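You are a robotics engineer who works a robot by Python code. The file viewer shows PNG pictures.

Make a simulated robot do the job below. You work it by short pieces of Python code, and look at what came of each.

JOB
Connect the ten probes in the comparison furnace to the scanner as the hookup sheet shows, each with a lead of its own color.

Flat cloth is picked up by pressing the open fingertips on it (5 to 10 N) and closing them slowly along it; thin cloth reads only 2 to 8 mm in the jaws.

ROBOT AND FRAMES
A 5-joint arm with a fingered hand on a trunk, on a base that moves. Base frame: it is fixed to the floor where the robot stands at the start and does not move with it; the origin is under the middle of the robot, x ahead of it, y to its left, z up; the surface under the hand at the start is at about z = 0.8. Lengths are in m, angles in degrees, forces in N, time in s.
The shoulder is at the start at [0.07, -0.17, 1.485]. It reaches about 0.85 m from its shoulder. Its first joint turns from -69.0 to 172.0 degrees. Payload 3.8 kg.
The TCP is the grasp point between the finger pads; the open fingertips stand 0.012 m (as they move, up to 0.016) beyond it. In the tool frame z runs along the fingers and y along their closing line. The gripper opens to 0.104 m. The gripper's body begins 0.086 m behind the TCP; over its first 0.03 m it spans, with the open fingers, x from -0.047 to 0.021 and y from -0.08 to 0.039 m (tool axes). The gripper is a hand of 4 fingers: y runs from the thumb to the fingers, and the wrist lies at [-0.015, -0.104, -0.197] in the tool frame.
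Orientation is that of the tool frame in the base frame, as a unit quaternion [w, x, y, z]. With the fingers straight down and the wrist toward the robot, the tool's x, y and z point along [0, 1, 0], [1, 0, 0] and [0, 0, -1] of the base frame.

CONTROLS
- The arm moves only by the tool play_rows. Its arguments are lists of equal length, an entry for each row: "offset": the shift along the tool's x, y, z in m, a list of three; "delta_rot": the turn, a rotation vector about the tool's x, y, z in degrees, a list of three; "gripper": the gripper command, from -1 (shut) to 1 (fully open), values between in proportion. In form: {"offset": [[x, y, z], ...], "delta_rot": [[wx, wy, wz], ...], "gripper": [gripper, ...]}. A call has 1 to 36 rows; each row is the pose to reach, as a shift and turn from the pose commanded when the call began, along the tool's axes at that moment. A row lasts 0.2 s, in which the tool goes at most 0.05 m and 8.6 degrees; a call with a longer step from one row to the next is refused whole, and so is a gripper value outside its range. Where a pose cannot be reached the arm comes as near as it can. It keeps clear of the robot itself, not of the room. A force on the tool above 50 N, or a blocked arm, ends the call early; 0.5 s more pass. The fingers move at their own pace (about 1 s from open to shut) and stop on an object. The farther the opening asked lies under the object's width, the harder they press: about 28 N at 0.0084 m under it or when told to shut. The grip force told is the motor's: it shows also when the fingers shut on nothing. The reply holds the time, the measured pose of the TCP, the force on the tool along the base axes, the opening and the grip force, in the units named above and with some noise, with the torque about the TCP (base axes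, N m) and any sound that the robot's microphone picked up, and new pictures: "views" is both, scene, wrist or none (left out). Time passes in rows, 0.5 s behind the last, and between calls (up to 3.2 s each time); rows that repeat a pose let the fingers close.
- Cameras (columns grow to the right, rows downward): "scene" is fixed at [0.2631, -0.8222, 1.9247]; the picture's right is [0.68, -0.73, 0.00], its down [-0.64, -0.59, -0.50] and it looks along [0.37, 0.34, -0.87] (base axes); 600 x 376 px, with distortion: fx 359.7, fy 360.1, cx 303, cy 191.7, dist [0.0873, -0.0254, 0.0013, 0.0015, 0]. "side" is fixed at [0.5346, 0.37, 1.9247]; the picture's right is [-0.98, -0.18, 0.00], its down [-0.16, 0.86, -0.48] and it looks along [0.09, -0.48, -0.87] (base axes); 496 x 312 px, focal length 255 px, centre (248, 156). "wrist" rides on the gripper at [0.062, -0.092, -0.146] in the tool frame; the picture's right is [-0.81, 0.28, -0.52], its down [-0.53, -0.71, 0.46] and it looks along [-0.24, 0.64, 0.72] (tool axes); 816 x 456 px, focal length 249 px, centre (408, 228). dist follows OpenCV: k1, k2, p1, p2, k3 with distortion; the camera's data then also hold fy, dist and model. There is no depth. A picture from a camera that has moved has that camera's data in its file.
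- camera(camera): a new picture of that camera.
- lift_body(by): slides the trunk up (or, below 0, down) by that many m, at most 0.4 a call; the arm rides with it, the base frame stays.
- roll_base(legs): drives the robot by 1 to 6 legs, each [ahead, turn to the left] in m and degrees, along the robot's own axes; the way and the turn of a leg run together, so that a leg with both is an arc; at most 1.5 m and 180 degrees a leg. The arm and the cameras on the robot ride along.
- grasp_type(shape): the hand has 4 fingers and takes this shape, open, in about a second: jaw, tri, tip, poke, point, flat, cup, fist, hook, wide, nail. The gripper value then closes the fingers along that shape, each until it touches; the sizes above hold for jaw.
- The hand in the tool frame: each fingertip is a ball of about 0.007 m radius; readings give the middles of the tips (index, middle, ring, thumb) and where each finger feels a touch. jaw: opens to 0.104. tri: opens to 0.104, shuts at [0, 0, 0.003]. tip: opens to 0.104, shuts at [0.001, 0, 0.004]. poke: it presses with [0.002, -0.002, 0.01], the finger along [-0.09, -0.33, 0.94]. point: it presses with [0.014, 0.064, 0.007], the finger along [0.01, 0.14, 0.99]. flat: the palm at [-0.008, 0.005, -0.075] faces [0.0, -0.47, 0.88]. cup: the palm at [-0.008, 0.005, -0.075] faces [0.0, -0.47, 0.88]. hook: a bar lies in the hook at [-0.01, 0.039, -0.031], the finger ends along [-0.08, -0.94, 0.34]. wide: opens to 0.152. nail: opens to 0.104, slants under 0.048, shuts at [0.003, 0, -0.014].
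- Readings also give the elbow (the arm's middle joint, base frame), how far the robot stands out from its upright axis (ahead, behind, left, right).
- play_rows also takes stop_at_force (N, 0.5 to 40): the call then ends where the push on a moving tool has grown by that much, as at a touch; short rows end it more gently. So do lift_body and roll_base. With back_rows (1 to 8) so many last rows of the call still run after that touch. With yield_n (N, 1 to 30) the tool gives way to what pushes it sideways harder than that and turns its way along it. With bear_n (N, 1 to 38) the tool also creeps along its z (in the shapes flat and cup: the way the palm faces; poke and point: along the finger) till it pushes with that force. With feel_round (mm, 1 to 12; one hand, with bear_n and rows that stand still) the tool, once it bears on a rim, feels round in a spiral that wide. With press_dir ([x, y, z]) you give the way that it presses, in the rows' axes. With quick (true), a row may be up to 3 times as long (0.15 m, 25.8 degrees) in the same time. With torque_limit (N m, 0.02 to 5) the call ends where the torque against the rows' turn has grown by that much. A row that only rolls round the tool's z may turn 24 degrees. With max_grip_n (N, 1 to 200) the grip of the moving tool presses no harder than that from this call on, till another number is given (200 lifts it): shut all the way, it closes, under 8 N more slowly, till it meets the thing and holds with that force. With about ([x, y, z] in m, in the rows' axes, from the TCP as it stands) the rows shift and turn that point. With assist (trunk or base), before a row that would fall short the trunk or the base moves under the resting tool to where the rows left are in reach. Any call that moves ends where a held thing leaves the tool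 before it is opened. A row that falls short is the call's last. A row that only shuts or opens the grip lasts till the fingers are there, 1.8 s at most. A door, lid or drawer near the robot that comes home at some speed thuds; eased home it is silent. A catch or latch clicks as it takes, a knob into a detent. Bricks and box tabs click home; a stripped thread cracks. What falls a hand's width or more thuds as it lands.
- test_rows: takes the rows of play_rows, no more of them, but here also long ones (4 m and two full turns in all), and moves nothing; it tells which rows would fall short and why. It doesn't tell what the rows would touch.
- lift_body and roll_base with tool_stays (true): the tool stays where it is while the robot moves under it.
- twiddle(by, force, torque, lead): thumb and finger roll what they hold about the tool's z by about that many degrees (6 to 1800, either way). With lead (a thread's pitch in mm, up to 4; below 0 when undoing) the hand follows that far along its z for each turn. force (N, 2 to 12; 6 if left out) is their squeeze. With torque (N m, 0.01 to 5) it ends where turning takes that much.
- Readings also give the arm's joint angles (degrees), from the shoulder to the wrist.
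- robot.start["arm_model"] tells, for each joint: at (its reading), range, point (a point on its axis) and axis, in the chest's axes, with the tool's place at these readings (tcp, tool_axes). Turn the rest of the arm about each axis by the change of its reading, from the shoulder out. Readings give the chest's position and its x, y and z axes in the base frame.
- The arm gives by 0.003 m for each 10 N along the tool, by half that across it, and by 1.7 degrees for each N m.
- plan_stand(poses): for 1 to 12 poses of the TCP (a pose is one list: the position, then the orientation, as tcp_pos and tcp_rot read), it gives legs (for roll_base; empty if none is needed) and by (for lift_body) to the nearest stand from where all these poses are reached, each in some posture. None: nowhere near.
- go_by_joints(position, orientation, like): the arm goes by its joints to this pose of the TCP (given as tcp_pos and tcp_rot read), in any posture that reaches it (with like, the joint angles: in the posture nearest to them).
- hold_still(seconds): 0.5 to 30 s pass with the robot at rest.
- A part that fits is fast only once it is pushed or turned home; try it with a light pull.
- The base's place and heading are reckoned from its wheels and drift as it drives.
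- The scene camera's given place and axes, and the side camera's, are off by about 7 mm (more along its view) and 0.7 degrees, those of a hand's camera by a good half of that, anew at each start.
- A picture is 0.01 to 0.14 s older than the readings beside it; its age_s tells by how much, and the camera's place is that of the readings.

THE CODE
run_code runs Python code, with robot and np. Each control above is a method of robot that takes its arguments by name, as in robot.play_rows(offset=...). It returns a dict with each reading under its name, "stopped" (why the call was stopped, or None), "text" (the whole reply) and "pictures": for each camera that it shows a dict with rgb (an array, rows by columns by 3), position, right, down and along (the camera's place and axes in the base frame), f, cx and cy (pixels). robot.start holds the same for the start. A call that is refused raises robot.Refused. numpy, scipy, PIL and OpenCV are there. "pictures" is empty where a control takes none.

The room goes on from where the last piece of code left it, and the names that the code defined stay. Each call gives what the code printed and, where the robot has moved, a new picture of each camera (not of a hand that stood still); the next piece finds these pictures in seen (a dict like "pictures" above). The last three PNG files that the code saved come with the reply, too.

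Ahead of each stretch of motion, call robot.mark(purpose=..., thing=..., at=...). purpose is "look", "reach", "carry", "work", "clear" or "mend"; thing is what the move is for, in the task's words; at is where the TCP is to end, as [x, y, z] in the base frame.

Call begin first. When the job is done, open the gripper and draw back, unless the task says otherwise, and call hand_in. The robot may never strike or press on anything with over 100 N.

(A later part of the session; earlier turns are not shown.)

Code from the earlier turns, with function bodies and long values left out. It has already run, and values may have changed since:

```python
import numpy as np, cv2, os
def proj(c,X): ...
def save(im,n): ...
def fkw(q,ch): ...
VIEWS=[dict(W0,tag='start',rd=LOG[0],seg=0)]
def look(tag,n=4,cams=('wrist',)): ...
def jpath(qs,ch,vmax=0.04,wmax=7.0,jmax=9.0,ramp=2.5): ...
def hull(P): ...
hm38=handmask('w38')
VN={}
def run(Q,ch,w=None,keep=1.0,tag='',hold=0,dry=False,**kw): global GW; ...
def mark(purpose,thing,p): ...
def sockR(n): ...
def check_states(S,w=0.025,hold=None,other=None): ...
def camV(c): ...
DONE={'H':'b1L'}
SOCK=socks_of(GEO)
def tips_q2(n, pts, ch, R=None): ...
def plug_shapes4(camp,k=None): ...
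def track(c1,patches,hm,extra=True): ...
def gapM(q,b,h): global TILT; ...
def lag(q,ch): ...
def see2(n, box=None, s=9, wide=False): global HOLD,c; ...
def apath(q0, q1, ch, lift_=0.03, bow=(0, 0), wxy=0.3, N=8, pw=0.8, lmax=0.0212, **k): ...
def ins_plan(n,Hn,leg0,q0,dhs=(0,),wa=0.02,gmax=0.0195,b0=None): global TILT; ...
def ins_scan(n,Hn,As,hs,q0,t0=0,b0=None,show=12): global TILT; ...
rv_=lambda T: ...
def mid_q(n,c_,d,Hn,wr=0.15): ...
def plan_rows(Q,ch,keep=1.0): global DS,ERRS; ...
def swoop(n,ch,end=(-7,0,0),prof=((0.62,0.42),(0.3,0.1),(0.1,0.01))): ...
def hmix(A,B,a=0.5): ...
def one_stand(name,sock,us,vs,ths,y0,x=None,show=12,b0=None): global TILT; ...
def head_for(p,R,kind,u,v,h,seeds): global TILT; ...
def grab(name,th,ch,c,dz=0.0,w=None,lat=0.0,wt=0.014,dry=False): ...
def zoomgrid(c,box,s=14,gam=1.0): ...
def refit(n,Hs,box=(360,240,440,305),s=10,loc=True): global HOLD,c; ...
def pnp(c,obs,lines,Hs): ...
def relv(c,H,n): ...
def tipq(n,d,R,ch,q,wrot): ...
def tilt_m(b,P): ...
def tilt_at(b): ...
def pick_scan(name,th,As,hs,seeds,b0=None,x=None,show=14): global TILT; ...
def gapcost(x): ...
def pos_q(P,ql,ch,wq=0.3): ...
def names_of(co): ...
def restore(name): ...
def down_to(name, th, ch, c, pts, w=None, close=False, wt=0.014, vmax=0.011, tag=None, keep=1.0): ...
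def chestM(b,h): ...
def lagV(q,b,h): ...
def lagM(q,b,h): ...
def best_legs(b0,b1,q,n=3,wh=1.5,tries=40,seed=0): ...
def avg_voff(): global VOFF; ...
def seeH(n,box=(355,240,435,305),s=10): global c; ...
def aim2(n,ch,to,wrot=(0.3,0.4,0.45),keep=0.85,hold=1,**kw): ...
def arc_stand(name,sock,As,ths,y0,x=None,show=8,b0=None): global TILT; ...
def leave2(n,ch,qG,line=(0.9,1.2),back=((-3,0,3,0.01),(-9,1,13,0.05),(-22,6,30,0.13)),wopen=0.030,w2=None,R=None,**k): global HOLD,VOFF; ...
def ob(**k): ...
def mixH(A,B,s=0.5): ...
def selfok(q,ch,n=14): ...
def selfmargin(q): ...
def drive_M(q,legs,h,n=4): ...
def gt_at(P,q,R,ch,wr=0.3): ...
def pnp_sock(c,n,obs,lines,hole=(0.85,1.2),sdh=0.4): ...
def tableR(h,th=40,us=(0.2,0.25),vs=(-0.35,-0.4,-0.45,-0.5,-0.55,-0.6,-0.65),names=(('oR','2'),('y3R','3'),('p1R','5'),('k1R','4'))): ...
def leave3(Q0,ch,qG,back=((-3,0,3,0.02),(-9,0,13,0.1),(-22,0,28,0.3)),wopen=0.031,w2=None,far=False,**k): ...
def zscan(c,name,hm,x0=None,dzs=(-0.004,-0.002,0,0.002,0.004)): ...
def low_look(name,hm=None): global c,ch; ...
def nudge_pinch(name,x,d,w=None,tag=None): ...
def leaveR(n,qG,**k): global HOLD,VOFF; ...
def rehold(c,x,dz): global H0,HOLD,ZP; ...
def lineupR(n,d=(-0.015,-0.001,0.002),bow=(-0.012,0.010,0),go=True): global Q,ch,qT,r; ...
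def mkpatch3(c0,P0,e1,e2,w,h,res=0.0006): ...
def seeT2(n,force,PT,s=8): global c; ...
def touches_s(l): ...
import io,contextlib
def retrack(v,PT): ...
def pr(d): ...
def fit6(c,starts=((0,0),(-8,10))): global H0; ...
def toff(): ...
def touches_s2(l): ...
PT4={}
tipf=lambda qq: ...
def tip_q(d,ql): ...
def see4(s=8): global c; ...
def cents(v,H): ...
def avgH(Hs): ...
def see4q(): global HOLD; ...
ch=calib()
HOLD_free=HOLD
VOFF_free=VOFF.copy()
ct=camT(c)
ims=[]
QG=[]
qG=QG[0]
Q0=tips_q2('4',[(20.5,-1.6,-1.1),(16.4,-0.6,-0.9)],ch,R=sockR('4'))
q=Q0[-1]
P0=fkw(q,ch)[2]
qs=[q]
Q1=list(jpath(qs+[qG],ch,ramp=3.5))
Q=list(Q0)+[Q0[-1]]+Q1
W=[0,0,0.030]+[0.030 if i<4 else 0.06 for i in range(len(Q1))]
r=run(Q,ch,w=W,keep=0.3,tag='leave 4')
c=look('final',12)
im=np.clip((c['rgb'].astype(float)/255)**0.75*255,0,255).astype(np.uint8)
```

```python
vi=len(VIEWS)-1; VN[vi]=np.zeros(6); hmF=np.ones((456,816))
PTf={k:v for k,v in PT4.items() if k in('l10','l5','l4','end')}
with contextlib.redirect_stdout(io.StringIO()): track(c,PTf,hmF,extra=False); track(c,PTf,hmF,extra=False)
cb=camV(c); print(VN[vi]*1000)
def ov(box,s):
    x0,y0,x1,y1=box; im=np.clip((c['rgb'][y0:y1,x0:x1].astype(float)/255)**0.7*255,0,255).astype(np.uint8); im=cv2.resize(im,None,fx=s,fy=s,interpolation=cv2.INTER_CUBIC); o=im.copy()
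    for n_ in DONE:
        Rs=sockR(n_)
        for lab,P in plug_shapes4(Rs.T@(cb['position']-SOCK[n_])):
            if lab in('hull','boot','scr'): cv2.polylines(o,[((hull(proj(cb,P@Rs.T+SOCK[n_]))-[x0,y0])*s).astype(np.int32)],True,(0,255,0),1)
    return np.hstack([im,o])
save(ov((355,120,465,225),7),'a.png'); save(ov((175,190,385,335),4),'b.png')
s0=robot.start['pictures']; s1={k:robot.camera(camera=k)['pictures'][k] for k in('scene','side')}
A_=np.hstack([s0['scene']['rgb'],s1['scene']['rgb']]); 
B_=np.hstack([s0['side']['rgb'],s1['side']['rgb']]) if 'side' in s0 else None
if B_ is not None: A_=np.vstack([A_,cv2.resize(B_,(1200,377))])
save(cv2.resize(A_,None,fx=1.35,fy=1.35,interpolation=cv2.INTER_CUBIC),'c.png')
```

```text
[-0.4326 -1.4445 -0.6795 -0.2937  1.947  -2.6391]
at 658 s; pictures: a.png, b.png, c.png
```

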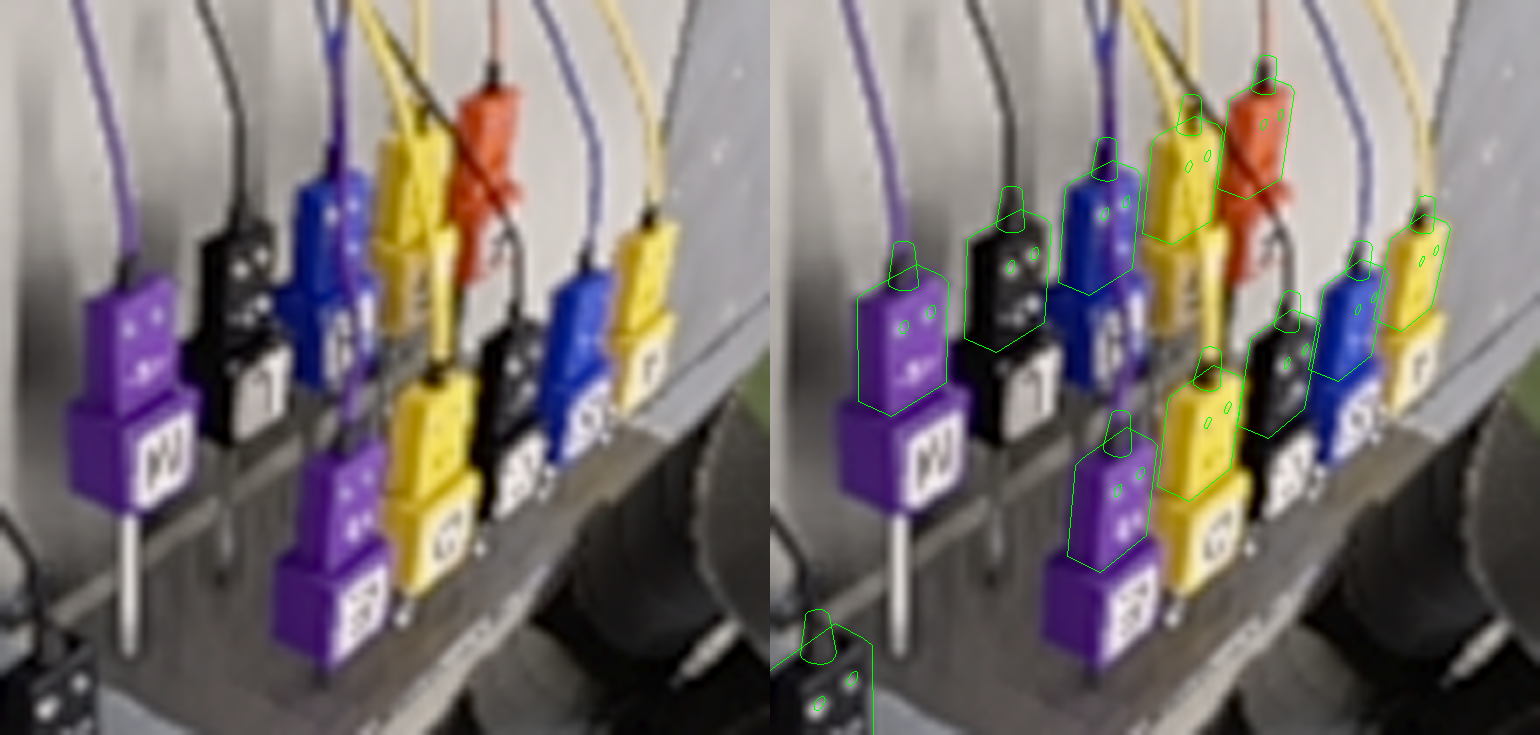

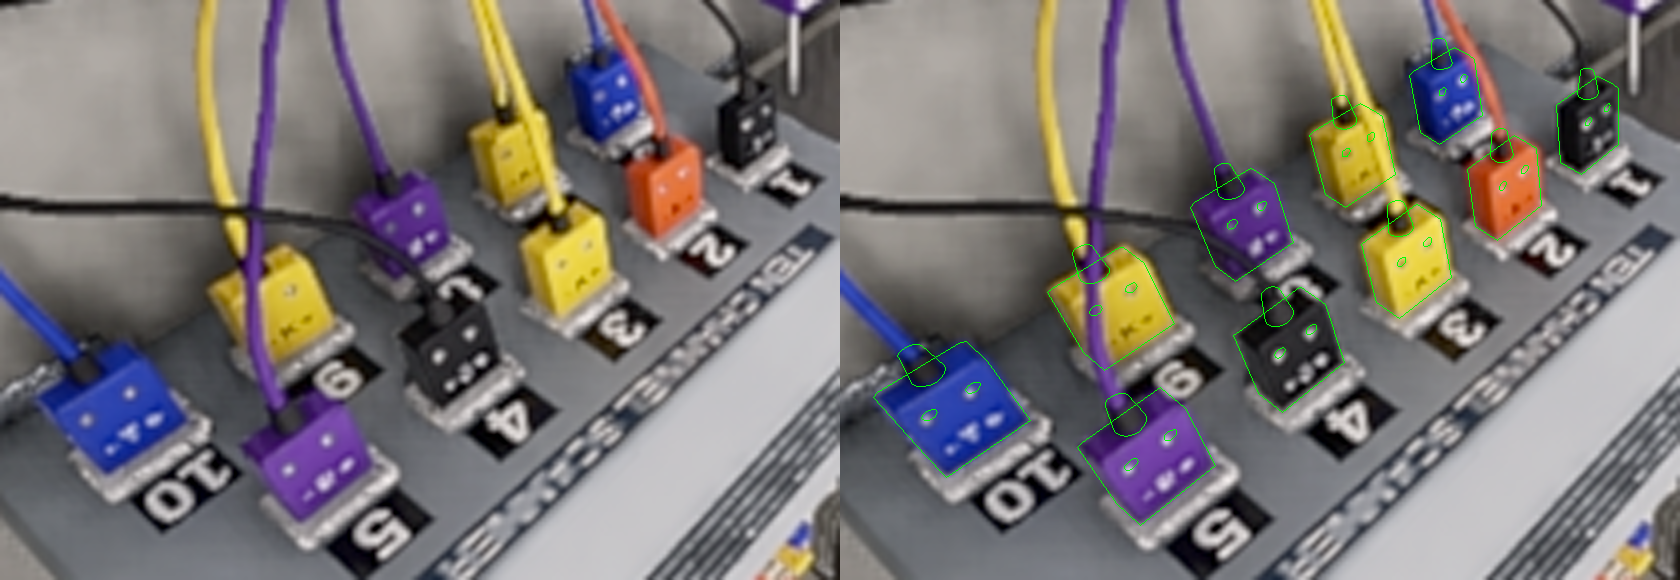

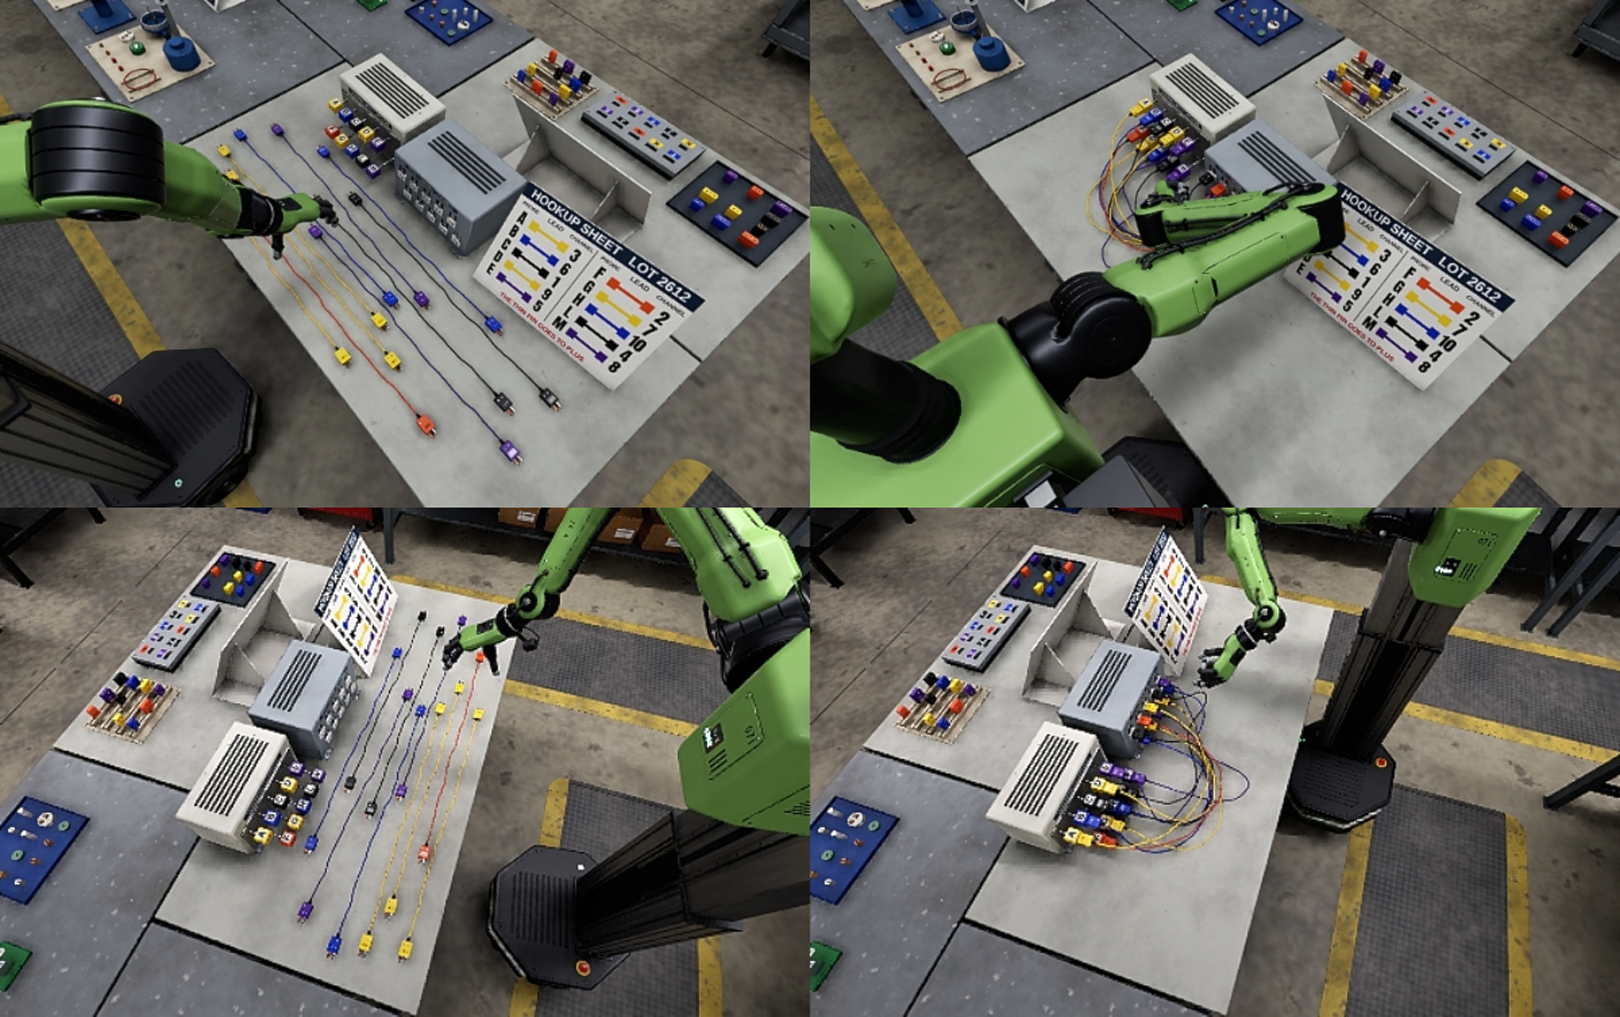

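Request:
hand_in()

```text
Handed in.
```

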